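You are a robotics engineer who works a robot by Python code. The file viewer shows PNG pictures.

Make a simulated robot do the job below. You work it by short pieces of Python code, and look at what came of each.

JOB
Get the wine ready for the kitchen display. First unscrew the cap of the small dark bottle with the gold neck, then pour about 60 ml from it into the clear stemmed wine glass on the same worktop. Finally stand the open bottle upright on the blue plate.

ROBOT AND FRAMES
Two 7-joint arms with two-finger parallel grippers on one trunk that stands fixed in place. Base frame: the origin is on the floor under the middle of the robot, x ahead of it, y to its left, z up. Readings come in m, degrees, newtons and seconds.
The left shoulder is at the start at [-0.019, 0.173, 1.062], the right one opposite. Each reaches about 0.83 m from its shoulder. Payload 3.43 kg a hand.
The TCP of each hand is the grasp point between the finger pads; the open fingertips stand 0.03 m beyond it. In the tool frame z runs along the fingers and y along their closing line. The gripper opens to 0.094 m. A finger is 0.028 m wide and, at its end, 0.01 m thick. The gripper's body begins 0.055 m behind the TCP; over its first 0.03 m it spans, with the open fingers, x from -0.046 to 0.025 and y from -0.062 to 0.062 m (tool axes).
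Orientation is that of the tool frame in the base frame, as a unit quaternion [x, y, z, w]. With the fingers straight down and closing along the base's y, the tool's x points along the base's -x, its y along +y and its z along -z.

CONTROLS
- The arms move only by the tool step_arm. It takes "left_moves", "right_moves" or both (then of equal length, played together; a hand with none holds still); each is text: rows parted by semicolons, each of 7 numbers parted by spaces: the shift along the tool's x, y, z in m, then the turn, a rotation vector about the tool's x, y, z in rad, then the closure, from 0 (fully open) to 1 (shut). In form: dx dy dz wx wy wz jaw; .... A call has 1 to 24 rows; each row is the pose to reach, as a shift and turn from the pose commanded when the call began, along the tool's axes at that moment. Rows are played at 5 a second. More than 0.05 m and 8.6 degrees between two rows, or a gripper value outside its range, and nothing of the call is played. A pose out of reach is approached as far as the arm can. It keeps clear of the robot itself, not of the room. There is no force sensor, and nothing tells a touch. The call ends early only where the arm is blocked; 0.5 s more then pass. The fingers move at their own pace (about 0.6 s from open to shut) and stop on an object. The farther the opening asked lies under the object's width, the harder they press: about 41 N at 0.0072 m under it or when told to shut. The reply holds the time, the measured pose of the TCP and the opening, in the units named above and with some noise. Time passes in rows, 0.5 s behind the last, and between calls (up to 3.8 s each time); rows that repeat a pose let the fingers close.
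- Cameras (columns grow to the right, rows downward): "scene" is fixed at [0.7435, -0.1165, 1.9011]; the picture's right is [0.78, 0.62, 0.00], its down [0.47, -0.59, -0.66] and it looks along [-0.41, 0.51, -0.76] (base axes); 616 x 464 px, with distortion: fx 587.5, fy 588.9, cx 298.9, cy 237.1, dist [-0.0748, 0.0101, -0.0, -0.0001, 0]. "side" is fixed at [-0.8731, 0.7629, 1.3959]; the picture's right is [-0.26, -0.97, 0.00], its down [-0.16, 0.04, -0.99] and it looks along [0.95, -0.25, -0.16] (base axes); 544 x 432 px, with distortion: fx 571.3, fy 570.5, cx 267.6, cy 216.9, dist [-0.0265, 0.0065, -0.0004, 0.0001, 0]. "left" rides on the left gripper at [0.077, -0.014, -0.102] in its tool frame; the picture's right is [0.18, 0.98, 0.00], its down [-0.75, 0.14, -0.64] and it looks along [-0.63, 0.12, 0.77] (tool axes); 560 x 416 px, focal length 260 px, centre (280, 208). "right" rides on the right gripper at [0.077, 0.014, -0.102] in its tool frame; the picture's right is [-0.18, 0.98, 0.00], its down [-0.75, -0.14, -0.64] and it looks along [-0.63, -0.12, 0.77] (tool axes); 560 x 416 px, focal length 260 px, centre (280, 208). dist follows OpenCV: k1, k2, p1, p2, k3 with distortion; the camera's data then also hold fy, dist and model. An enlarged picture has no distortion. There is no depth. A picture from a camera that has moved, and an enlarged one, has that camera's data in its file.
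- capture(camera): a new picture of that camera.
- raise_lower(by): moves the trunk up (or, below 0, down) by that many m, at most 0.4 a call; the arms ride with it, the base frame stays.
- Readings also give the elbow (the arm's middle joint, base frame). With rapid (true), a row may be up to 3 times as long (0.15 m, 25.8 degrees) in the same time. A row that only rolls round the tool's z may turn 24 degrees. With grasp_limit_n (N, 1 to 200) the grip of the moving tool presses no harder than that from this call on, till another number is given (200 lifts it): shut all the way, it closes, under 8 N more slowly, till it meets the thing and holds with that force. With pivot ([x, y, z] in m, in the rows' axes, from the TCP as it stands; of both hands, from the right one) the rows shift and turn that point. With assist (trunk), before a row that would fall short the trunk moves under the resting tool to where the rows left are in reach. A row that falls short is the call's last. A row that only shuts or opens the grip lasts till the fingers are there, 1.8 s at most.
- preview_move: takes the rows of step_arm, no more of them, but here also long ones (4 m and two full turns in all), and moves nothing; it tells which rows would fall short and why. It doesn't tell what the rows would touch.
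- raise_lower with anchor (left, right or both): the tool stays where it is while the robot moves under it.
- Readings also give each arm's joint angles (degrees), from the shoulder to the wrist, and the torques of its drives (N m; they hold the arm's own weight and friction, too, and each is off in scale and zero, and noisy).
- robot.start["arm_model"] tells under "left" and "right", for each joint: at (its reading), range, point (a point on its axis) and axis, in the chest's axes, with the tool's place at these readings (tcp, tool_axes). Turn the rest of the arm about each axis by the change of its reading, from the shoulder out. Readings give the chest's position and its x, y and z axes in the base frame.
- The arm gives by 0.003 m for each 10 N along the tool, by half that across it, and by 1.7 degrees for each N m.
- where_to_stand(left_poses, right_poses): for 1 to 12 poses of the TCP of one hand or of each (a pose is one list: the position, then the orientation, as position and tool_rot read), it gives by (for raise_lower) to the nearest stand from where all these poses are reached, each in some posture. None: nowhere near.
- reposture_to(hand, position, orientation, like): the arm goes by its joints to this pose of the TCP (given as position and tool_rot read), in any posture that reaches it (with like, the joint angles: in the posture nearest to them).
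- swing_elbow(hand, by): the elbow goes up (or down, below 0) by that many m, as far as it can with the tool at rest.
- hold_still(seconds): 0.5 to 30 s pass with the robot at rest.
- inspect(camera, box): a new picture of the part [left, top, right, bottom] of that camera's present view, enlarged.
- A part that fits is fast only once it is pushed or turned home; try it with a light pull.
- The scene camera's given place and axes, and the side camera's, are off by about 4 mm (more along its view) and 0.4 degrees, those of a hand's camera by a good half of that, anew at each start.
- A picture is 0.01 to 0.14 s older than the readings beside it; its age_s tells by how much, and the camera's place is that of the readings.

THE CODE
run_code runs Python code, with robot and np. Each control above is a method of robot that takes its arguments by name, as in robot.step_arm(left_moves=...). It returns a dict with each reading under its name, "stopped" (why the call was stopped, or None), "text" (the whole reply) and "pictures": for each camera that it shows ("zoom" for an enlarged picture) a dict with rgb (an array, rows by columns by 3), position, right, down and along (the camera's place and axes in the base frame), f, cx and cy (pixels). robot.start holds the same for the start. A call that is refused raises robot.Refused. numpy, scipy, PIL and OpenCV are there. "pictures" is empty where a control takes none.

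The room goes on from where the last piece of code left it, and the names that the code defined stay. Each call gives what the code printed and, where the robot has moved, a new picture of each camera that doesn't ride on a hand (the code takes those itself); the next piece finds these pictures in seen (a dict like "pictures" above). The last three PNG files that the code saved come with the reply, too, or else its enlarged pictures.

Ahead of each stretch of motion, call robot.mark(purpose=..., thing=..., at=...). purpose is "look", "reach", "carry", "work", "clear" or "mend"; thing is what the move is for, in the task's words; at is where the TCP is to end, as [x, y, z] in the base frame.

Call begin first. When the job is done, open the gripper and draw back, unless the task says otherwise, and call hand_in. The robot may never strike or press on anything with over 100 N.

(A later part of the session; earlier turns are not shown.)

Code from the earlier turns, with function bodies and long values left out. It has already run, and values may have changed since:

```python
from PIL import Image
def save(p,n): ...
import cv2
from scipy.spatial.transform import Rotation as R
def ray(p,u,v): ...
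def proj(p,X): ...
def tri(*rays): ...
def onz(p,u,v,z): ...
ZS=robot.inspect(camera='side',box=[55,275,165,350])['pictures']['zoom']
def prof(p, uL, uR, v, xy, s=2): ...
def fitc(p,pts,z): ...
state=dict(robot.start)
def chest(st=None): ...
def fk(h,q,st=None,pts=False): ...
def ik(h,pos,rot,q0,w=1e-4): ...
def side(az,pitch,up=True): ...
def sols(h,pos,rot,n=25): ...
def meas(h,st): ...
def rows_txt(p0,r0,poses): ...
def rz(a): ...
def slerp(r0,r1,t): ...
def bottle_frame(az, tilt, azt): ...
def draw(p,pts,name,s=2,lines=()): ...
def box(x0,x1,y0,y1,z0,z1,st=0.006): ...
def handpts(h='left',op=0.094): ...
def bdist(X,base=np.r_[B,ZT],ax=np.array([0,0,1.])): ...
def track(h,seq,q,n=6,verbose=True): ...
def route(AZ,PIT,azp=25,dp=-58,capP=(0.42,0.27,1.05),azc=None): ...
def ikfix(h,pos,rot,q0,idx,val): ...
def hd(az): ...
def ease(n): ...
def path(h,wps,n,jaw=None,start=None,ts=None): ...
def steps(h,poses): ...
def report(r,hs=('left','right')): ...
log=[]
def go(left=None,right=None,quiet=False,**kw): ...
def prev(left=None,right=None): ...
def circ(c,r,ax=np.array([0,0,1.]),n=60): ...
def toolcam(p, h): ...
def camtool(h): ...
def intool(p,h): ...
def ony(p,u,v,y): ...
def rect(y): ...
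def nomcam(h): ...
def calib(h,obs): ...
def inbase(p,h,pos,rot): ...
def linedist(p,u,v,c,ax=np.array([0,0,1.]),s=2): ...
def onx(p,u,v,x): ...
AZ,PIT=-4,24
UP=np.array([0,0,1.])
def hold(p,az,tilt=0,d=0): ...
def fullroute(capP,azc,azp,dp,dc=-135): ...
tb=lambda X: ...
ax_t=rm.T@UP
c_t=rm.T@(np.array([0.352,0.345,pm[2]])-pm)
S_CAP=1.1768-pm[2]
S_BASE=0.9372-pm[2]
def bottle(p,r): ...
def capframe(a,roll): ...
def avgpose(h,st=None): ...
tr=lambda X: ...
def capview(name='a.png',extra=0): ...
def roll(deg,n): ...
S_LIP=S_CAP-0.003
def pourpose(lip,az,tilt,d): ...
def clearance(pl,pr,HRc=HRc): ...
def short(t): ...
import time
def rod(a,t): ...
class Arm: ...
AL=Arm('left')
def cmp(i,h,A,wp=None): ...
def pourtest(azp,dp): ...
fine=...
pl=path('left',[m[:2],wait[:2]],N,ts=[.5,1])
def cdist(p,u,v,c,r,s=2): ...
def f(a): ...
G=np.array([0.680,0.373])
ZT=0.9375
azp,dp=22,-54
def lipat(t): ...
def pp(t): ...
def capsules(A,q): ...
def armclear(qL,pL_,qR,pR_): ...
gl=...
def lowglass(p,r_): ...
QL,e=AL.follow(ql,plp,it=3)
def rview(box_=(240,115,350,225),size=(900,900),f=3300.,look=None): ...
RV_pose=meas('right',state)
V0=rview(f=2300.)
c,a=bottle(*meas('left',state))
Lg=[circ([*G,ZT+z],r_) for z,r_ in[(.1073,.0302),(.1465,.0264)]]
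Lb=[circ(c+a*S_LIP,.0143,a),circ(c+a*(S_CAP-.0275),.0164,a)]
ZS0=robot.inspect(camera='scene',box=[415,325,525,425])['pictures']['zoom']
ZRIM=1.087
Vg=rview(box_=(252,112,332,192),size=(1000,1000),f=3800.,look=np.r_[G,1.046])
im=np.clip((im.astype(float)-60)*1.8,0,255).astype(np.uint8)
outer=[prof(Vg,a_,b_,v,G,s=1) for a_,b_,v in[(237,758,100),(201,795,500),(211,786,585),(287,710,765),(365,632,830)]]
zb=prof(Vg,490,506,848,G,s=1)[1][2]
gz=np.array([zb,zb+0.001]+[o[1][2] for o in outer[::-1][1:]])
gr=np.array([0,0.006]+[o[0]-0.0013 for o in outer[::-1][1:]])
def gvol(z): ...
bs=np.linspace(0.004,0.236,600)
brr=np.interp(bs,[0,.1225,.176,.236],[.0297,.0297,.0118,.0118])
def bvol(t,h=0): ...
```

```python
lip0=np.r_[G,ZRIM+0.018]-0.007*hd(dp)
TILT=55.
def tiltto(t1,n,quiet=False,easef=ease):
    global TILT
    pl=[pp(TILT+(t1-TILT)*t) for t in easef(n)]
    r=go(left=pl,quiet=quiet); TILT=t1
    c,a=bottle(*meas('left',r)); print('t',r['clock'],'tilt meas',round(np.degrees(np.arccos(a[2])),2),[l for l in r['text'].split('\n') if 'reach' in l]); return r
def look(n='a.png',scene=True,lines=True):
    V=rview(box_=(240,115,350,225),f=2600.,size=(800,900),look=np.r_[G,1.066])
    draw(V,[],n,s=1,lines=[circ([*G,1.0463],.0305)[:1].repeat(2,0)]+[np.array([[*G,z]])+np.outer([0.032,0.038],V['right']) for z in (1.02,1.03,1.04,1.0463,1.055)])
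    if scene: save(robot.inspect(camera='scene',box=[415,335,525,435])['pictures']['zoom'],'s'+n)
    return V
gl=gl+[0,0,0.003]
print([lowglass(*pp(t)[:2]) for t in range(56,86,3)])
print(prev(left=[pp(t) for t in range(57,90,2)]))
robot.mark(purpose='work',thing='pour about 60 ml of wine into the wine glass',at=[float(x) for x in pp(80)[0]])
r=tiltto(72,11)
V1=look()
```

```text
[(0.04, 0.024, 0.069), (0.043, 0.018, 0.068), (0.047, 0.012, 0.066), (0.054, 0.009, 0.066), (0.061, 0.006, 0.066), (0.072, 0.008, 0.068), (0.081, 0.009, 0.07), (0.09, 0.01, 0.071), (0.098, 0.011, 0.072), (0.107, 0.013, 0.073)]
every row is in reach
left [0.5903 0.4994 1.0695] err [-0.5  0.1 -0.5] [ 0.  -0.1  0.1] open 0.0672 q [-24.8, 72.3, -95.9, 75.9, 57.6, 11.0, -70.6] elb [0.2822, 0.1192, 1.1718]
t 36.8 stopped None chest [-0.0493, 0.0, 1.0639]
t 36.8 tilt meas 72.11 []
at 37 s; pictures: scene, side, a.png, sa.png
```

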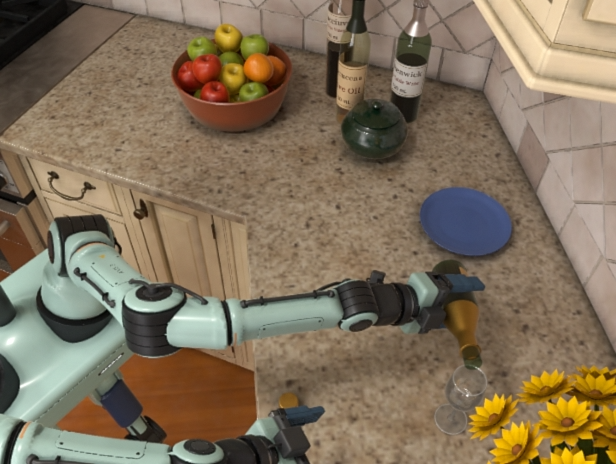

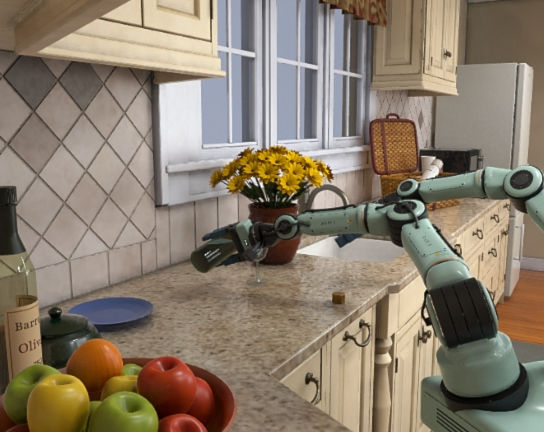

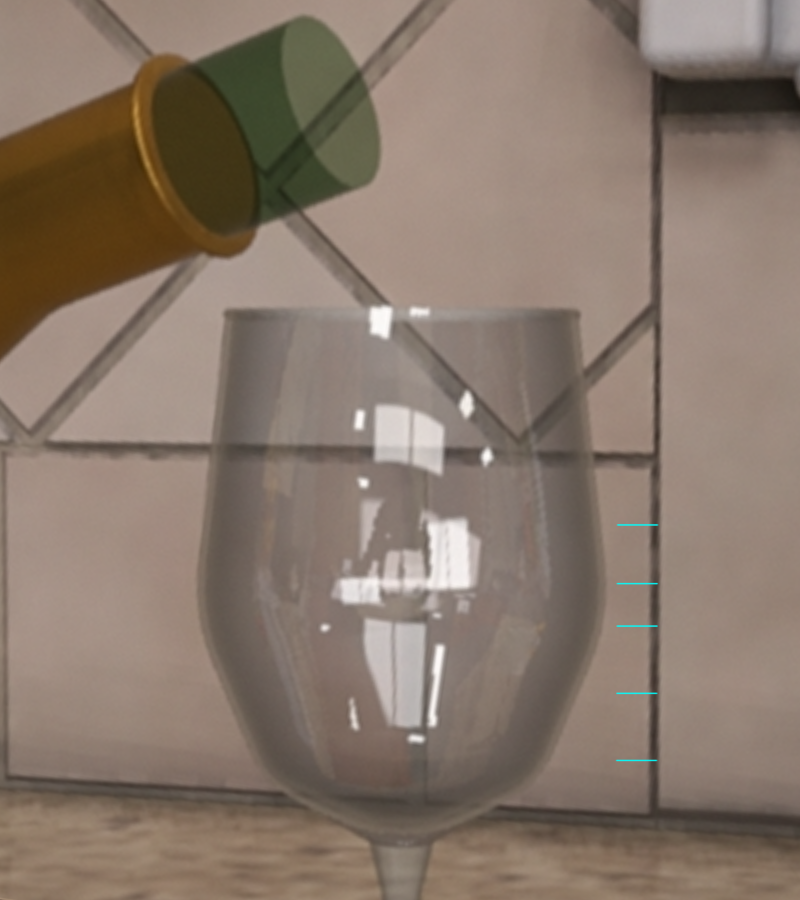

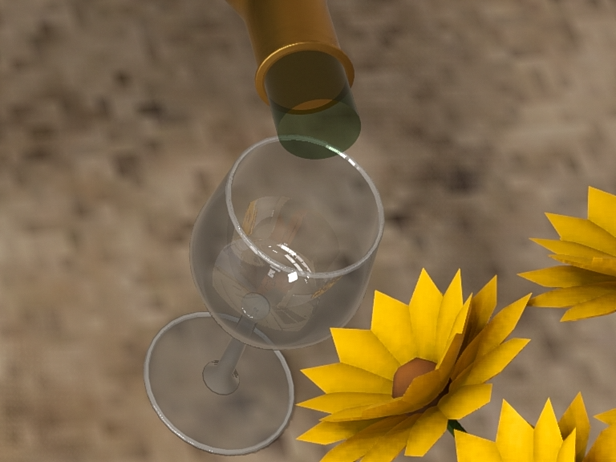

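```python
r=tiltto(77,6)
V2=look()
```

```text
left [0.5891 0.5005 1.0821] err [-0.3 -0.8 -0.8] [-0.3 -0.2 -0.1] open 0.0672 q [-24.9, 74.3, -99.3, 75.5, 55.4, 12.0, -70.1] elb [0.2849, 0.113, 1.1627]
t 38.4 stopped None chest [-0.0493, 0.0, 1.0639]
t 38.4 tilt meas 76.99 []
at 39 s; pictures: scene, side, a.png, sa.png
```

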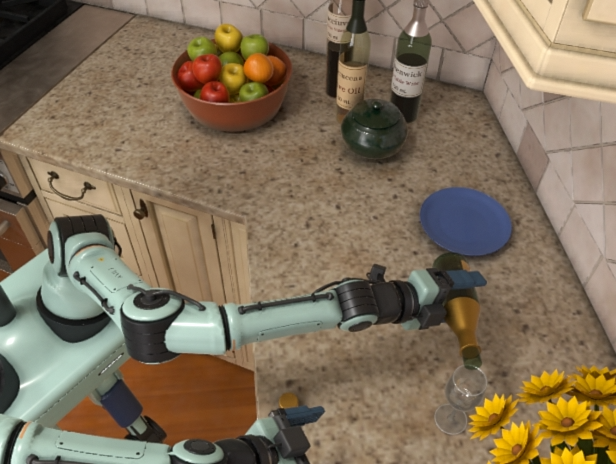

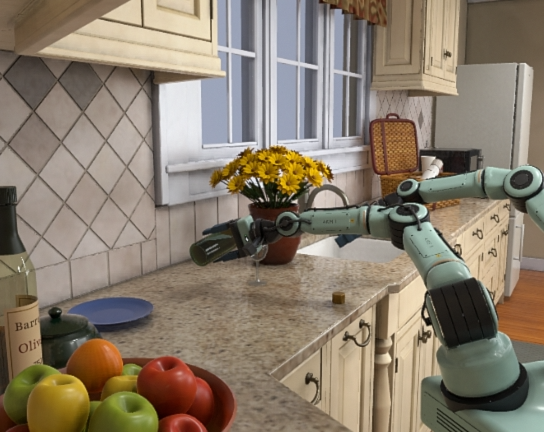

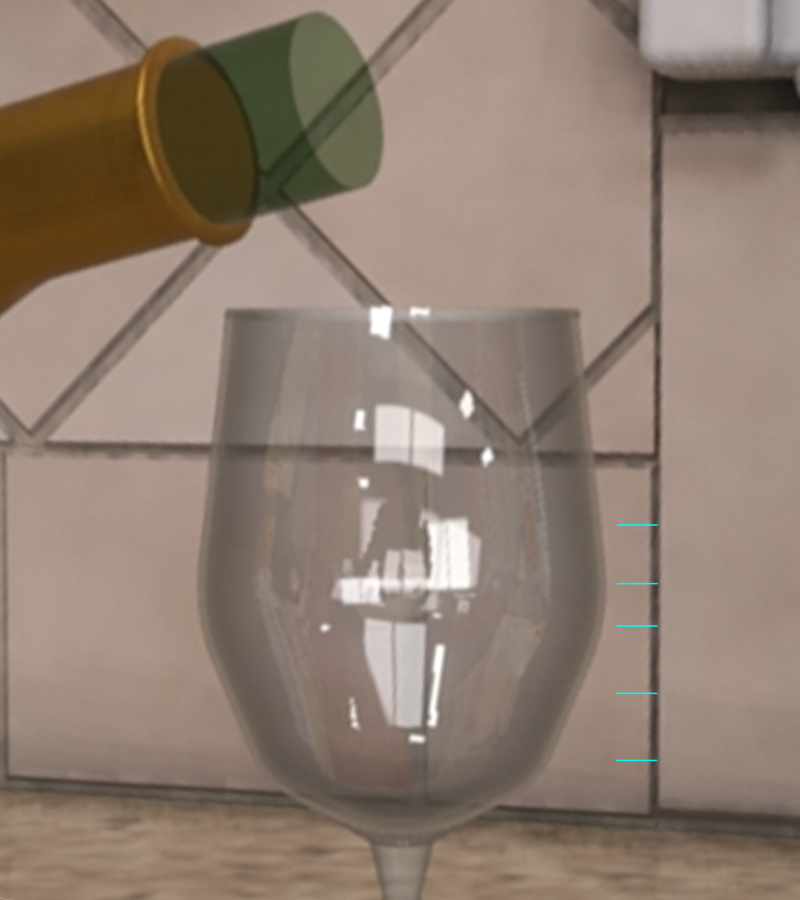

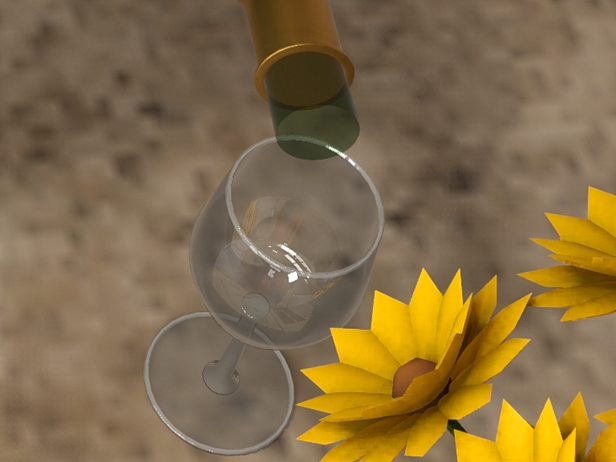

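```python
ZLb=robot.inspect(camera='left',box=[130,0,430,250])['pictures']['zoom']
def enh(p,n,g_=2.5,o=0,s=2):
    im=np.clip((p['rgb'].astype(float)-o)*g_,0,255).astype(np.uint8);Image.fromarray(cv2.resize(im,None,fx=s,fy=s,interpolation=cv2.INTER_CUBIC)).save(n)
enh(ZLb,'a.png')
ZSb=robot.inspect(camera='side',box=[180,210,270,282])['pictures']['zoom'];enh(ZSb,'b.png',2)
ZSc=robot.inspect(camera='scene',box=[400,240,510,340])['pictures']['zoom'];enh(ZSc,'c.png',2)
```

```text
at 39 s; pictures: a.png, b.png, c.png
```

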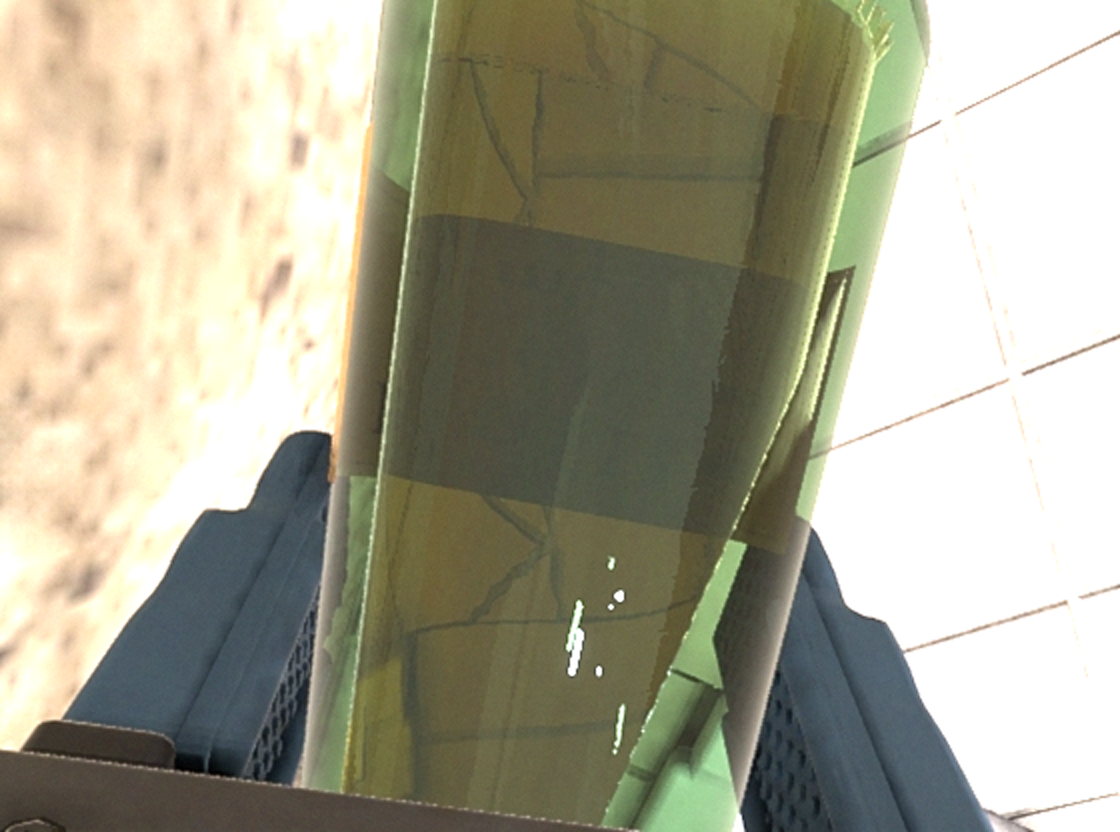

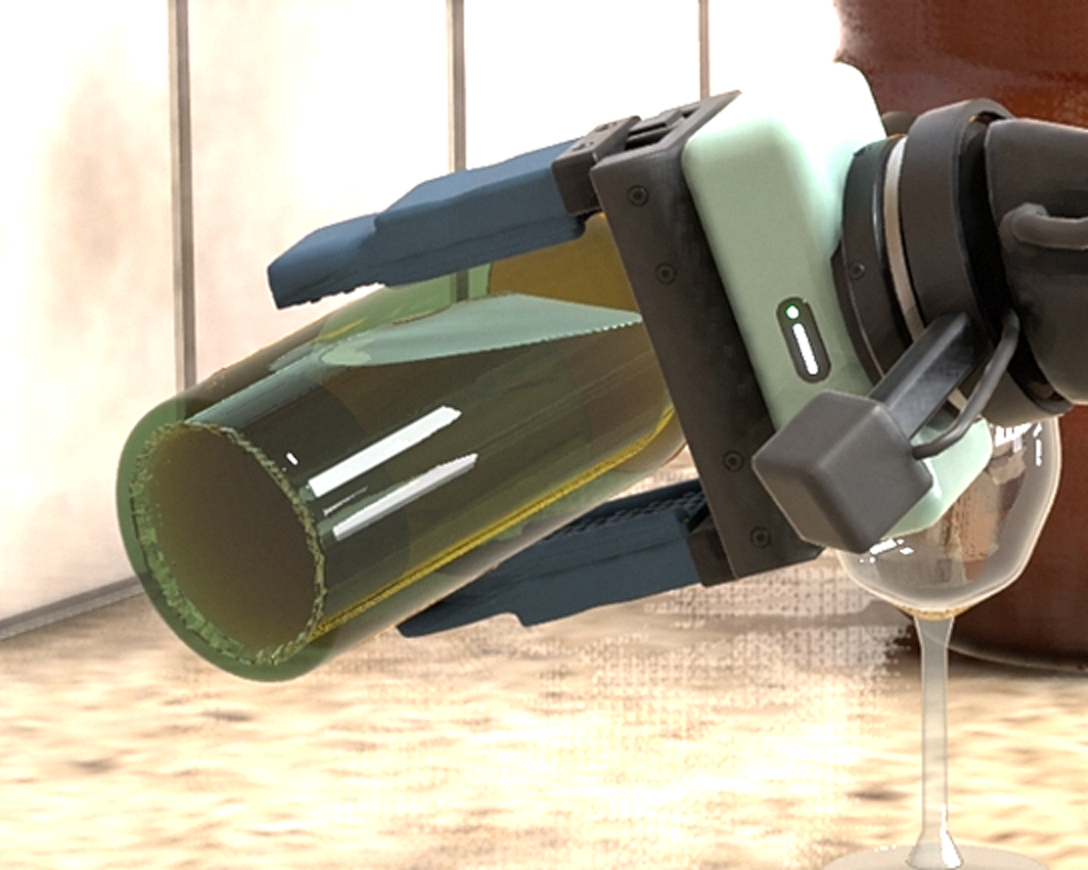

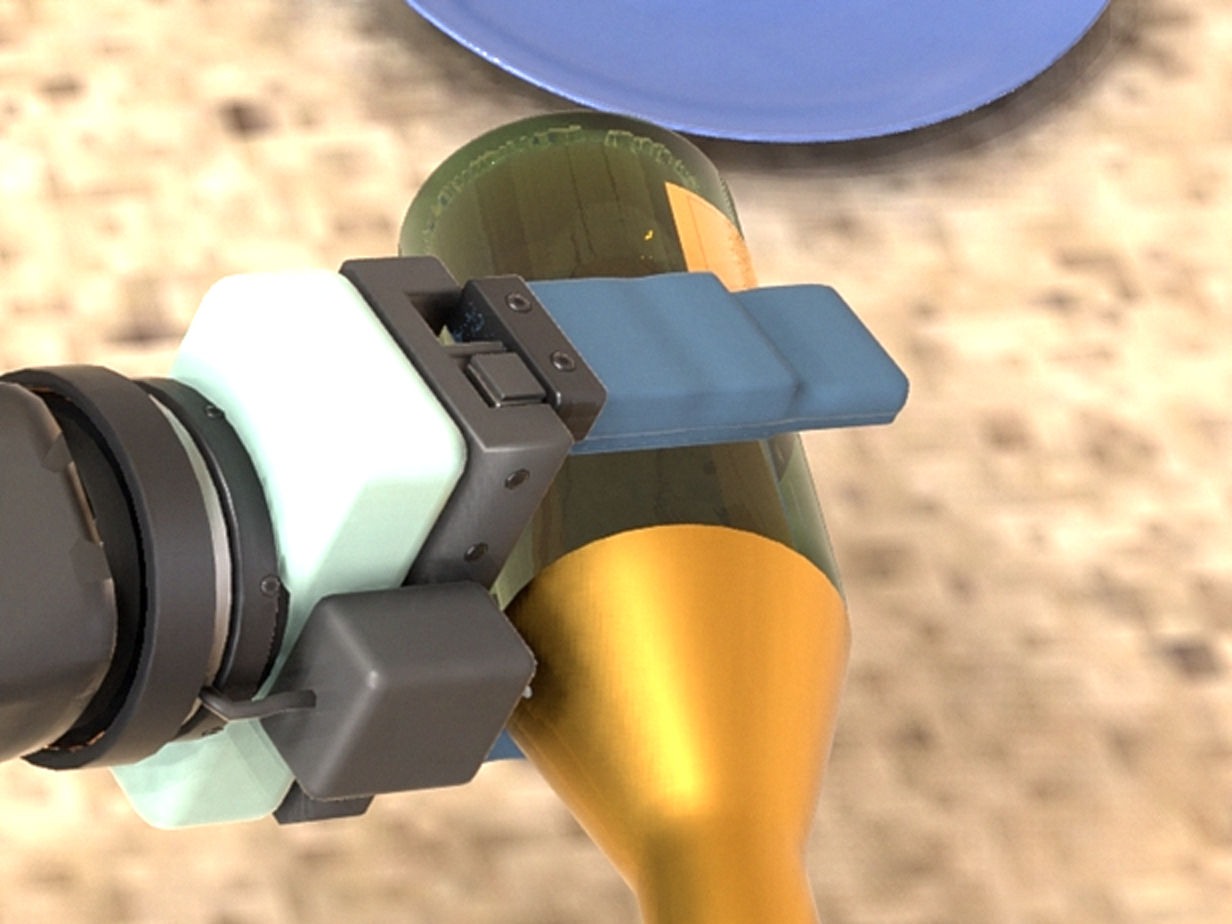

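```python
def hitcyl(p,u,v,c,a,r_,s=2):
    o,d=ray(p,(u+.5)/s-.5,(v+.5)/s-.5); o2=(o-c)-a*((o-c)@a); d2=d-a*(d@a)
    A_=d2@d2;B_=2*o2@d2;C_=o2@o2-r_*r_;D=B_*B_-4*A_*C_
    return o+d*(-B_-np.sqrt(max(D,0)))/(2*A_)
pm,rm=meas('left',state);c,a=bottle(pm,rm);W=inbase(ZLb,'left',pm,rm)
print('liquid radius',[round(linedist(W,u,v,c,a),4) for u,v in[(345,790),(380,490),(432,20),(870,70),(830,260)]],'outer',[round(linedist(W,u,v,c,a),4) for u,v in[(302,780),(383,10),(925,70),(815,490)]])
dn=-UP+a*a[2];dn/=np.linalg.norm(dn); liplow=c+a*S_LIP+0.0118*dn; print('lip',liplow)
for rr in (0.0265,0.028):
  for u,v in[(605,825),(668,678),(735,535),(800,385)]:
    X=hitcyl(W,u,v,c,a,rr);print(rr,X,round((X-c)@a-S_BASE,4),round(X[2]-liplow[2],4))
```

```text
liquid radius [np.float64(0.0267), np.float64(0.0265), np.float64(0.0267), np.float64(0.0265), np.float64(0.027)] outer [np.float64(0.0329), np.float64(0.0323), np.float64(0.0326), np.float64(0.0319)]
lip [0.675  0.3777 1.1053]
0.0265 [0.5756 0.477  1.0999] 0.1003 -0.0054
0.0265 [0.5663 0.4948 1.0993] 0.0807 -0.0061
0.0265 [0.5597 0.513  1.0995] 0.0627 -0.0059
0.0265 [0.5578 0.5362 1.0994] 0.0432 -0.0059
0.028 [0.5738 0.4765 1.0998] 0.0995 -0.0056
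0.028 [0.5644 0.494  1.0992] 0.0803 -0.0062
0.028 [0.5574 0.5114 1.0993] 0.0625 -0.006
0.028 [0.5521 0.531  1.099 ] 0.0441 -0.0063
at 39 s; pictures: none, as the robot has not moved
```

```python
print(bvol(77,-0.006))
r=tiltto(80.5,5)
V3=look()
ZLb=robot.inspect(camera='left',box=[130,0,430,250])['pictures']['zoom'];enh(ZLb,'c.png')
```

```text
340.1785299755683
left [0.5877 0.5    1.0915] err [-1.  -2.2 -0.7] [ 0.2 -0.  -0.2] open 0.0672 q [-24.9, 75.4, -101.6, 74.8, 53.7, 13.4, -70.0] elb [0.2841, 0.111, 1.1589]
t 40.3 stopped None chest [-0.0494, -0.0001, 1.0639]
t 40.3 tilt meas 80.26 []
at 41 s; pictures: scene, side, a.png, sa.png, c.png
```

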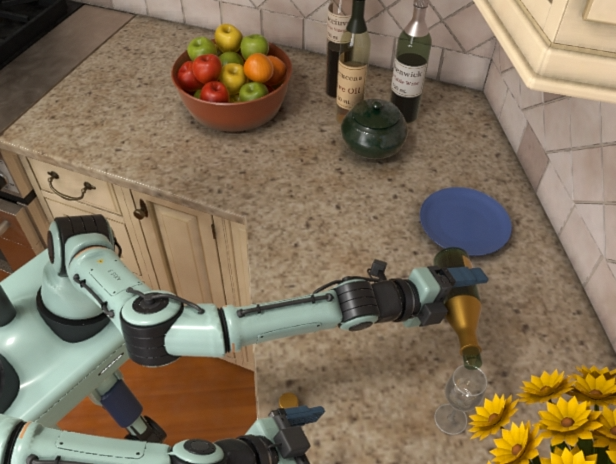

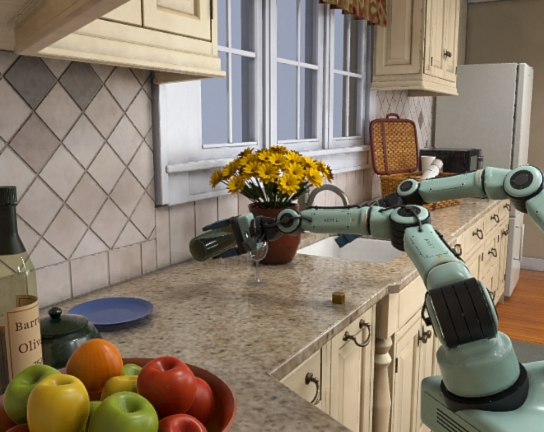

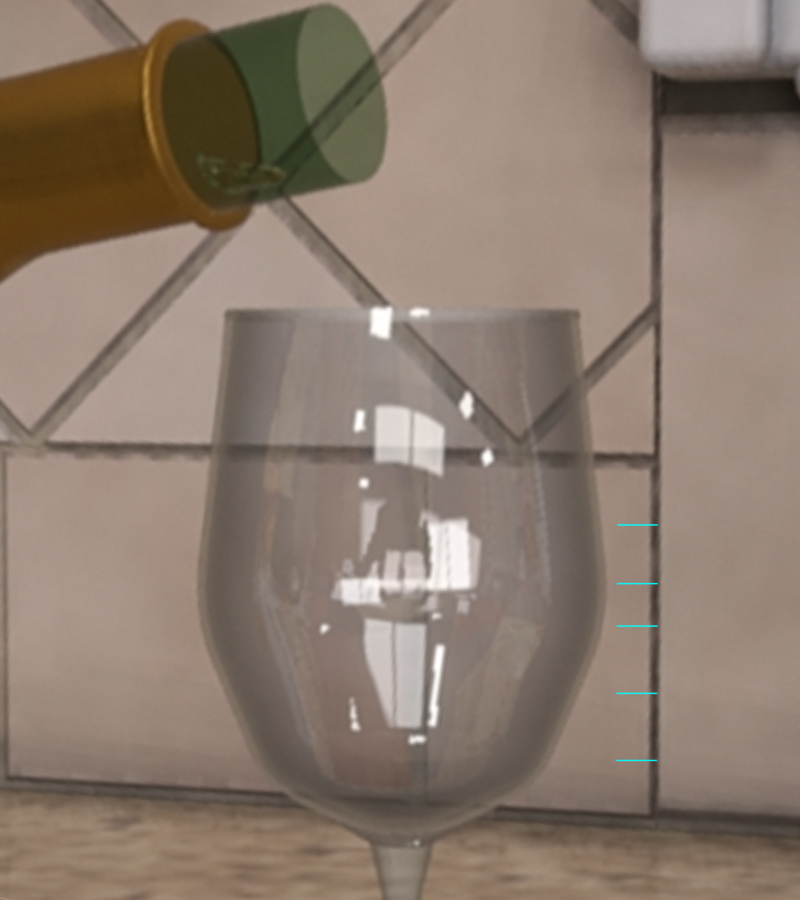

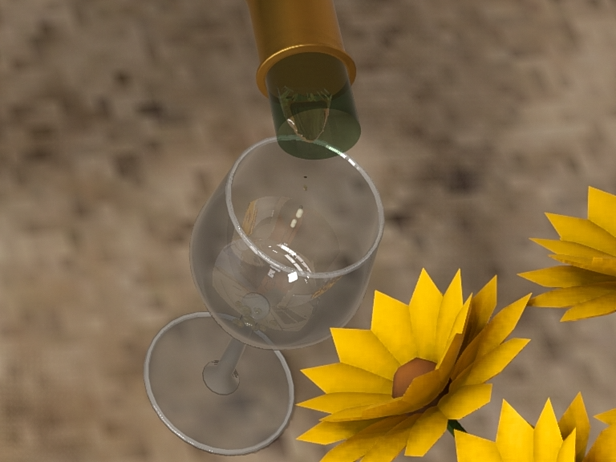

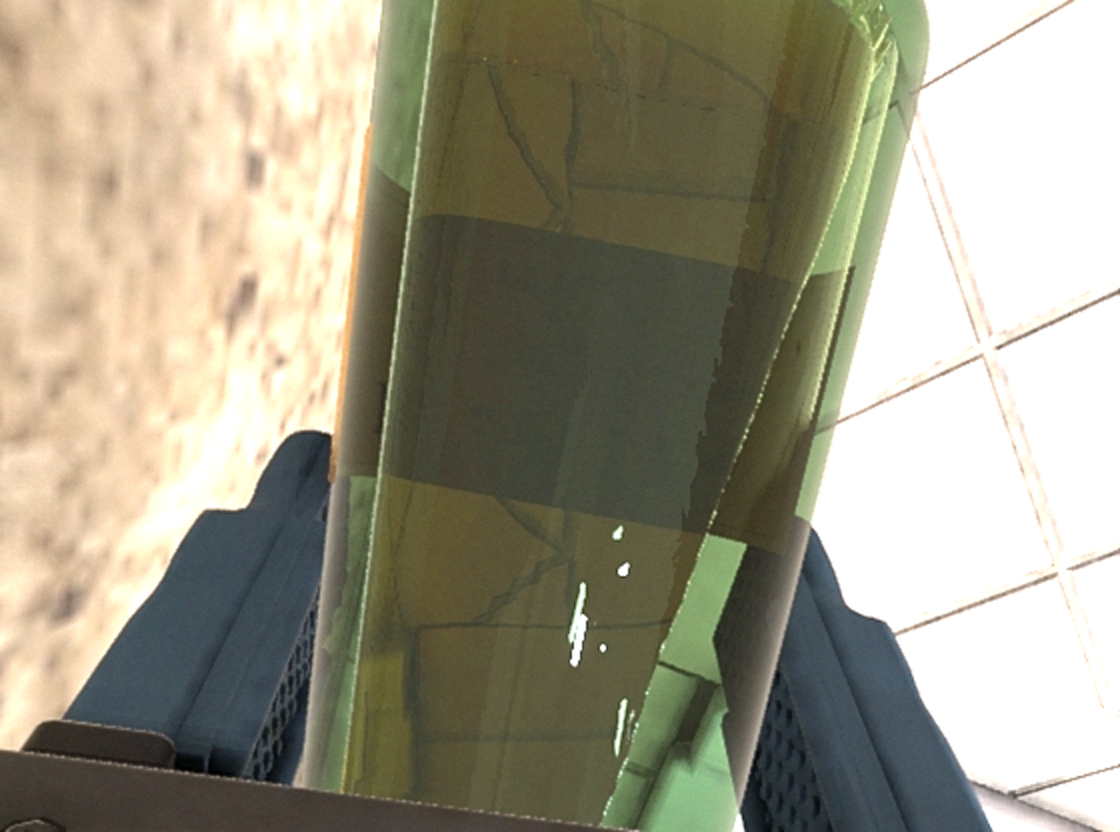

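```python
r=tiltto(82.3,4)
V4=look()
```

```text
left [0.5892 0.5019 1.0972] err [ 0.7 -0.6  0.3] [ 0.2 -0.2 -0.1] open 0.0672 q [-24.6, 76.0, -102.6, 74.3, 52.9, 13.9, -69.9] elb [0.2833, 0.1136, 1.1581]
t 41.9 stopped None chest [-0.0493, 0.0, 1.0639]
t 41.9 tilt meas 82.05 []
at 43 s; pictures: scene, side, a.png, sa.png
```

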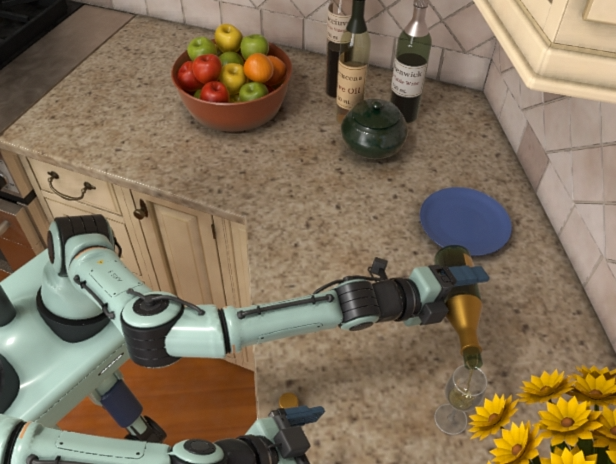

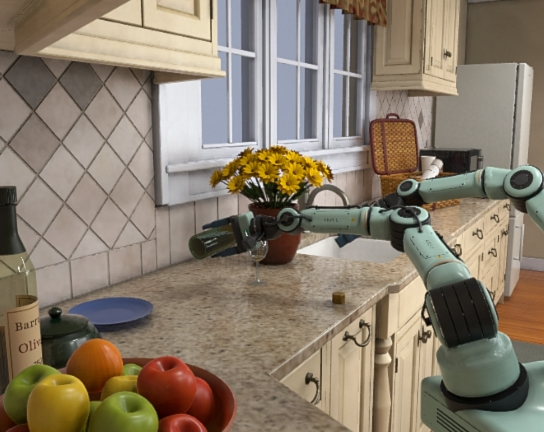

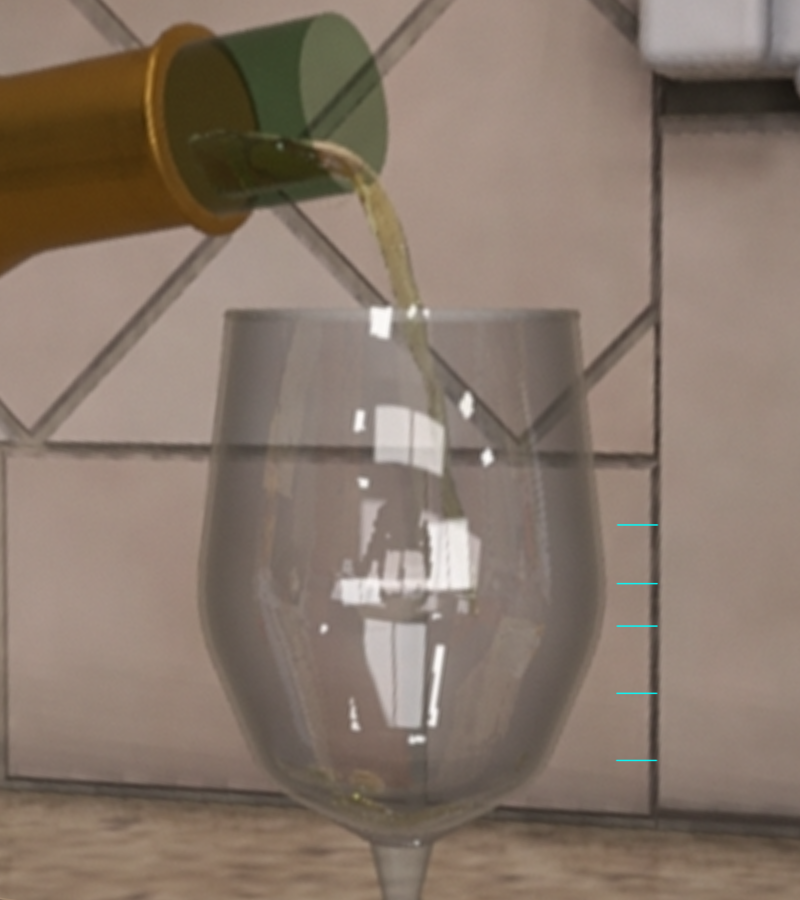

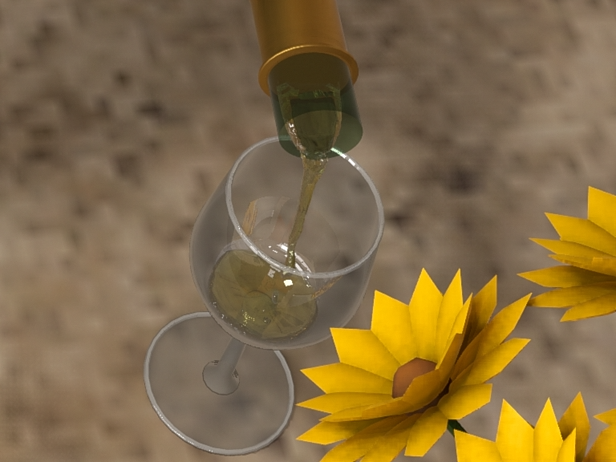

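```python
V5=look('a.png',scene=False)
r=robot.hold_still(seconds=1.5); print(r['clock'])
V6=look('b.png',scene=False)
```

```text
48.5
at 49 s; pictures: scene, side, a.png, b.png
```

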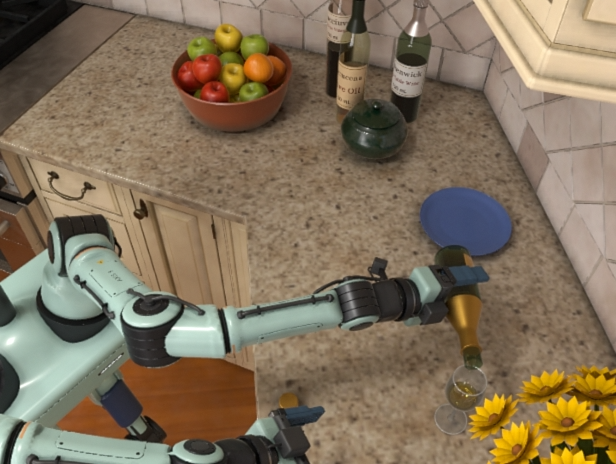

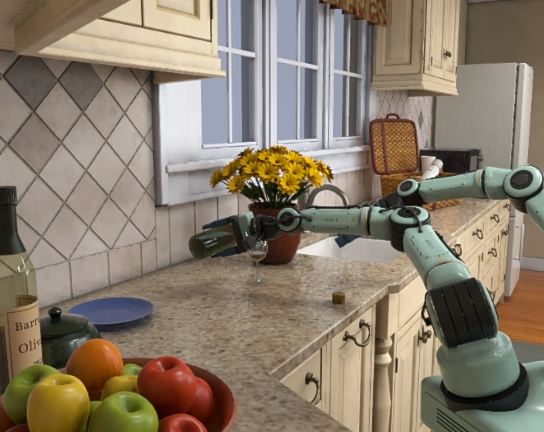

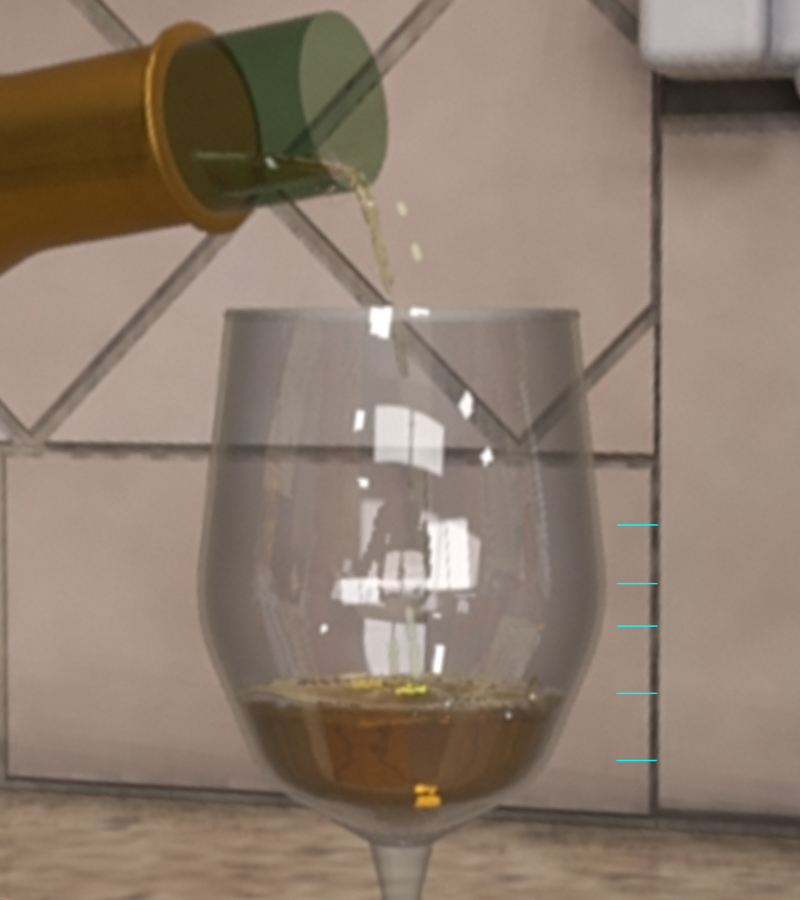

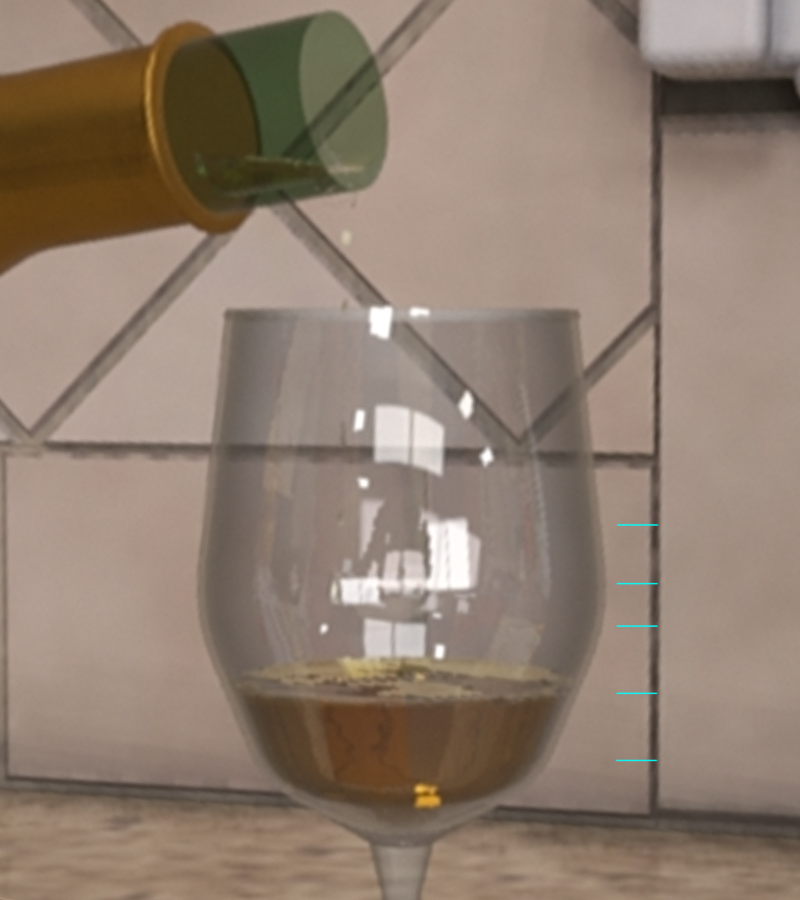

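```python
def level(V):
    im=cv2.GaussianBlur(V['rgb'].astype(np.float32),(0,0),1.5); sat=(im[...,0]-im[...,2])/(im[...,0]+1)
    zs=[]
    for u in list(range(290,345,6))+list(range(455,515,6)):
        col=sat[:,u]; v=775
        while v>400 and (col[v-6:v].max()>0.42): v-=1
        if v<770:
            z=1.04
            for k in range(3): X=hitcyl(V,u,v,np.r_[G+[-.0005,-.001],1.0],UP,np.interp(z,gz,gr),s=1); z=X[2]
            zs.append(z)
    return float(np.median(zs)) if zs else np.nan
for V in (V5,V6): print(level(V),gvol(level(V)))
print((lambda im:((im[...,0]-im[...,2])/(im[...,0]+1))[640:740:5,300].round(2))(V6['rgb'].astype(float)))
ZLb2=robot.inspect(camera='left',box=[130,0,430,250])['pictures']['zoom'];enh(ZLb2,'c.png')
V7=look('a.png',scene=False);print(level(V7),gvol(level(V7)))
```

```text
1.030365388480089 22.606833488379205
1.031811803069225 25.46062961325213
[0.19 0.2  0.2  0.19 0.23 0.31 0.31 0.32 0.3  0.29 0.26 0.27 0.38 0.47 0.49 0.49 0.48 0.49 0.49 0.49]
1.0328739060510732 27.64206331816052
at 53 s; pictures: c.png, a.png
```

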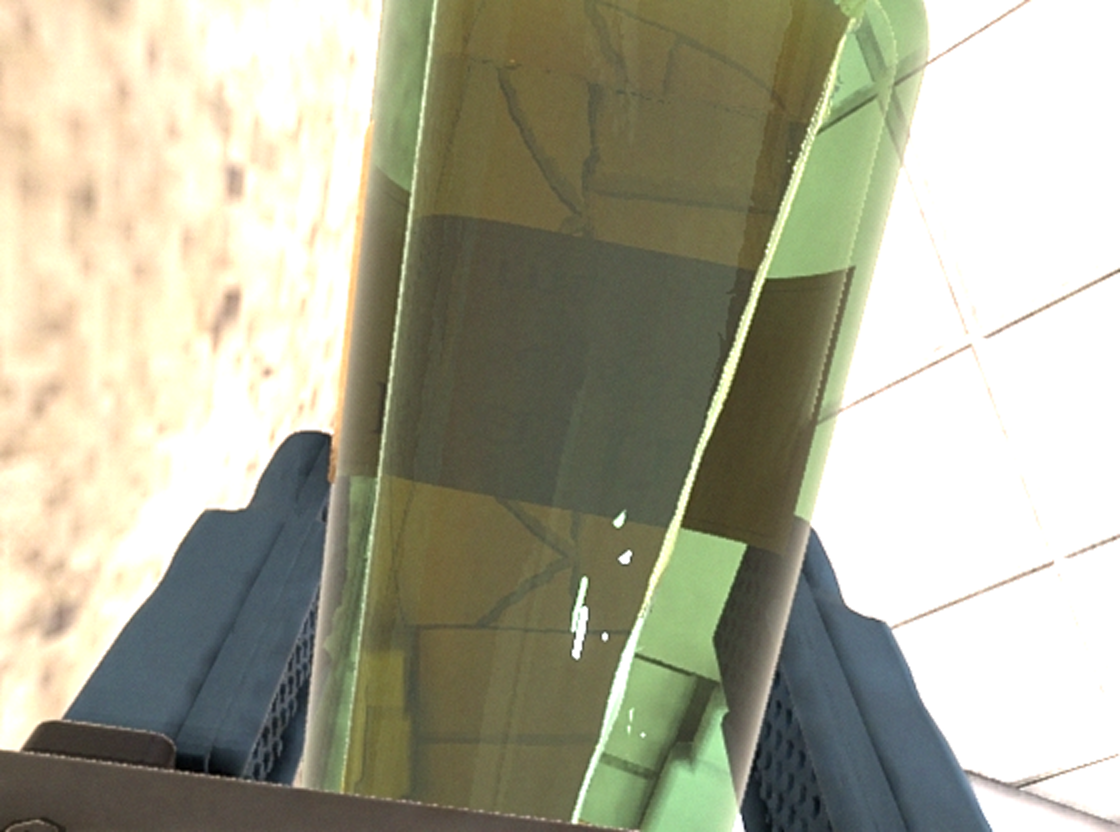

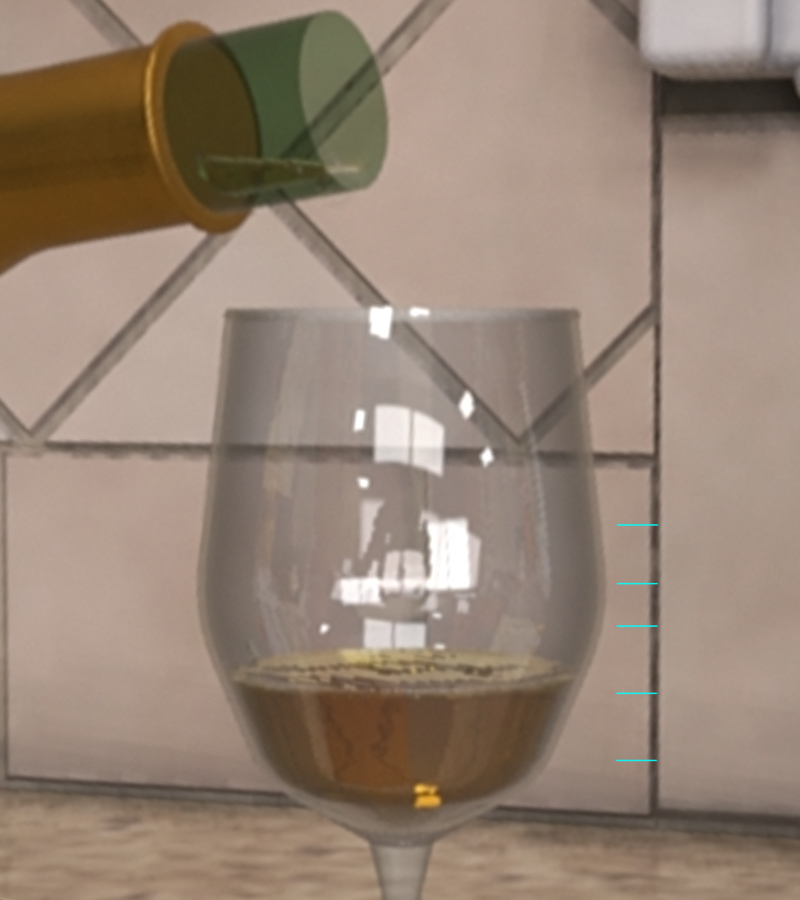

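```python
def bvolplane(pts,Z,rin):
    # plane in the tool frame: normal from tilt at that time, height from the seen edge
    pts_,st=pts; pm,rm=meas('left',st);c,a=bottle(pm,rm);W=inbase(Z,'left',pm,rm)
    dn=-UP+a*a[2];dn/=np.linalg.norm(dn); ll=c+a*S_LIP+0.0118*dn
    h=[hitcyl(W,u,v,c,a,0.0266)[2]-ll[2] for u,v in pts_]; t=np.degrees(np.arccos(a[2]))
    global brr
    old=brr; brr=np.interp(bs,[0,.1225,.176,.236],[rin,rin,rin-.0179,rin-.0179]); v=bvol(t,np.mean(h)); brr=old
    return round(t,2),np.round(h,4),round(v,1)
for rin in (0.0266,0.028,0.0297):
    print(rin,bvolplane(([(605,825),(668,678),(735,535),(800,385)],log[-3]),ZLb2,rin),
      bvolplane(([(605,820),(660,660),(710,532),(808,275)],log[-2]),ZLb2,rin),
      bvolplane(([(572,820),(632,625),(690,465),(755,272),(820,90)],log[-1]),ZLb2,rin))
```

```text
0.0266 (np.float64(76.99), array([-0.0055, -0.0061, -0.0059, -0.0059]), np.float64(276.7)) (np.float64(80.26), array([0.0024, 0.0014, 0.0013, 0.001 ]), np.float64(277.9)) (np.float64(82.05), array([0.0029, 0.0019, 0.0021, 0.0018, 0.0018]), np.float64(252.6))
0.028 (np.float64(76.99), array([-0.0055, -0.0061, -0.0059, -0.0059]), np.float64(305.2)) (np.float64(80.26), array([0.0024, 0.0014, 0.0013, 0.001 ]), np.float64(306.4)) (np.float64(82.05), array([0.0029, 0.0019, 0.0021, 0.0018, 0.0018]), np.float64(278.1))
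0.0297 (np.float64(76.99), array([-0.0055, -0.0061, -0.0059, -0.0059]), np.float64(341.6)) (np.float64(80.26), array([0.0024, 0.0014, 0.0013, 0.001 ]), np.float64(342.8)) (np.float64(82.05), array([0.0029, 0.0019, 0.0021, 0.0018, 0.0018]), np.float64(311.0))
at 53 s; pictures: none, as the robot has not moved
```

```python
def quick():
    V=rview(box_=(240,115,350,225),f=2600.,size=(800,900),look=np.r_[G,1.066]); z=level(V); return V,z,gvol(z)
r=tiltto(84.0,4,quiet=True)
hist=[];t0=time.time()
for i in range(26):
    V,z,v=quick(); hist.append(v); print(round(time.time()-t0,2),round(z,4),round(v,1))
    rate=(hist[-1]-hist[-2]) if len(hist)>1 else 0
    if v+max(rate,0)*0.9>=59.0: break
    if len(hist)>5 and hist[-1]-hist[-5]<0.4: break
    rr=robot.hold_still(seconds=0.5); print('   clock',rr['clock'])
save(V,'b.png')
if v>54:
    r=tiltto(71,5,easef=lambda n:np.array([.22,.48,.72,.9,1.0]))
V8=look('a.png',scene=False);print(level(V8),gvol(level(V8)))
```

```text
t 54.4 tilt meas 84.05 []
2.27 1.0356 33.5
   clock 55.1
9.97 1.0384 40.2
   clock 55.8
16.22 1.0412 47.2
   clock 56.5
22.65 1.043 51.6
   clock 57.1
29.06 1.0443 54.7
   clock 57.8
36.23 1.0455 57.8
left [0.5915 0.4977 1.0672] err [ 0.3 -1.1 -0.2] [-0.1 -0.1 -0.1] open 0.0672 q [-24.8, 71.8, -94.8, 76.0, 56.1, 10.3, -68.6] elb [0.2792, 0.1188, 1.1742]
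t 59.7 stopped None chest [-0.0493, -0.0001, 1.0639]
t 59.7 tilt meas 70.97 []
1.04691668551586 61.513072454622424
at 60 s; pictures: scene, side, b.png, a.png
```

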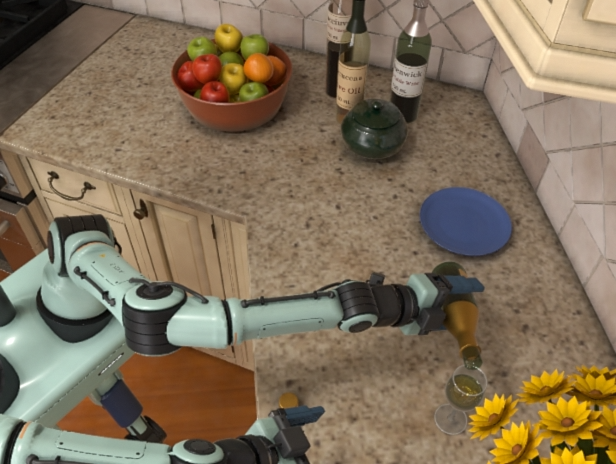

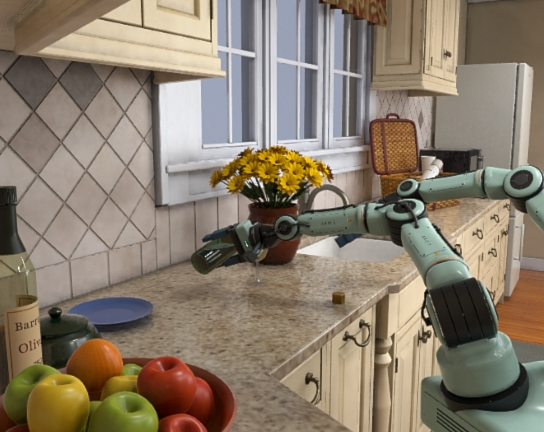

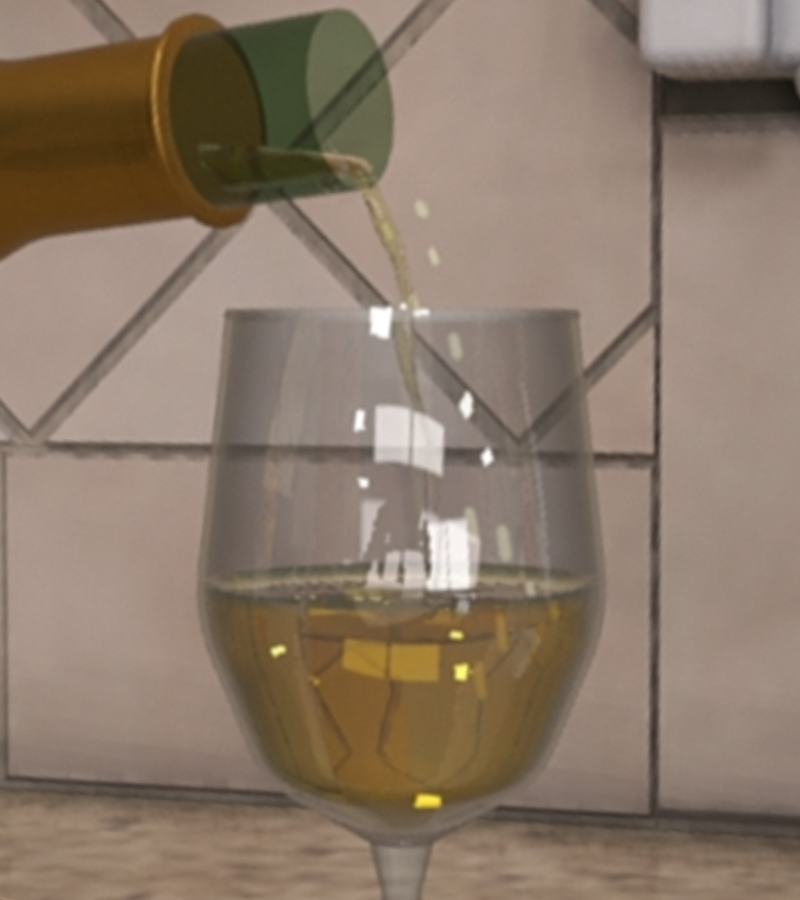

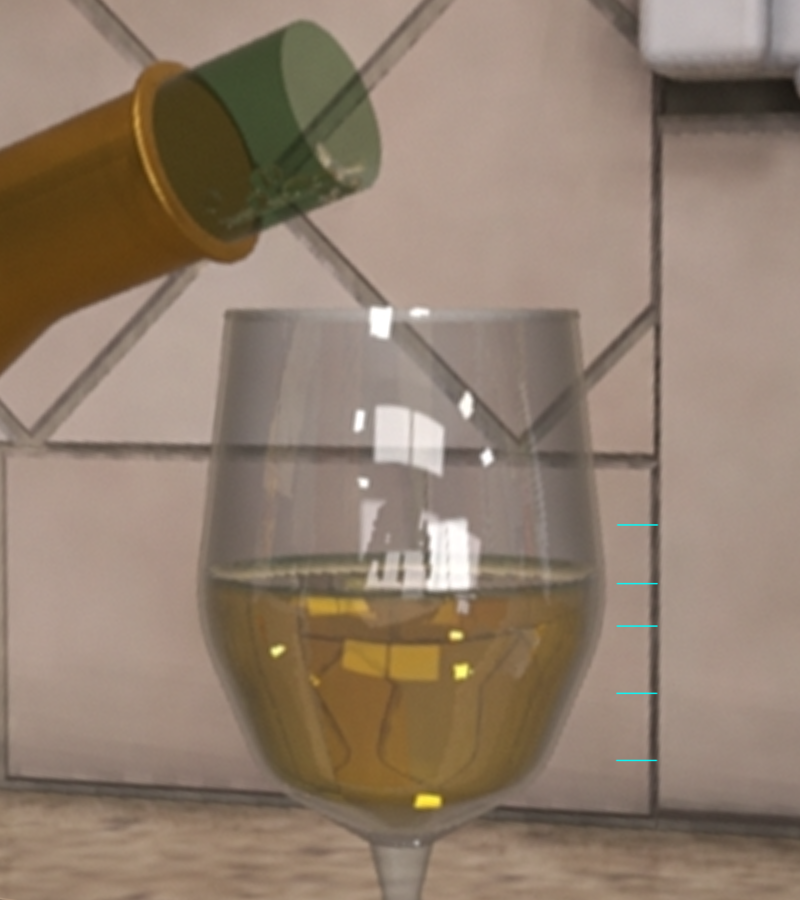

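```python
V9=look('a.png',scene=False);print('level',level(V9),gvol(level(V9)))
for z in (0.940,0.943,0.946,0.95):
    Q=np.array([onz(ZS,u,v,z)[:2] for u,v in[(200,213),(250,199),(300,196),(350,200),(385,212)]]); print(z,np.linalg.norm(Q-[0.488,0.7894],axis=1))
PL=np.array([0.482,0.786])
def upright(xy,zbase,az):
    ro=side(az,PIT,False); a=ro@ax_t; ro=R.from_rotvec(np.cross(a,UP)).as_matrix()@ro
    return (np.r_[xy,zbase]-ro@c_t-UP*S_BASE,ro,1.0)
over=upright(PL-0.003*hd(50),0.9372+0.022,50)
wps=[pp(60)[:2],pp(47)[:2],hold([0.575,0.555,1.068],30,22,dp)[:2],hold([0.52,0.69,1.068],43,4,dp)[:2],upright(PL-0.02*hd(90),0.9372+0.034,49)[:2],over[:2]]
pl=path('left',wps,24,ts=[.12,.26,.5,.76,.92,1.0]); print(steps('left',pl),over[0])
fine=path('left',wps,72,ts=[.12,.26,.5,.76,.92,1.0])
Q,e=AL.follow(np.array(state['left_joint angles']),fine);print(Q[5::6].round(),e)
for p,r_,_ in pl[::2]+pl[-1:]:
    c,a=bottle(p,r_); print(lowglass(p,r_),round(np.linalg.norm((c+a*S_BASE)[:2]-PL),3),end='; ')
print(prev(left=pl),prev(left=pl[1::2]+[upright(PL-0.003*hd(50),0.937,50)]))
```

```text
level 1.0468466351291776 61.33398921036803
0.94 [0.0587 0.0621 0.0595 0.057  0.0552]
0.943 [0.0517 0.053  0.0503 0.0499 0.0521]
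0.946 [0.0457 0.044  0.0412 0.0435 0.0505]
0.95 [0.0395 0.0323 0.0293 0.037  0.0508]
Traceback (most recent call last):
  File "code62", line 9, in <module>
    over=upright(PL-0.003*hd(50),0.9372+0.022,50)
                 ~~^~~~~~~~~~~~~
ValueError: operands could not be broadcast together with shapes (2,) (3,)
at 60 s; pictures: a.png
```

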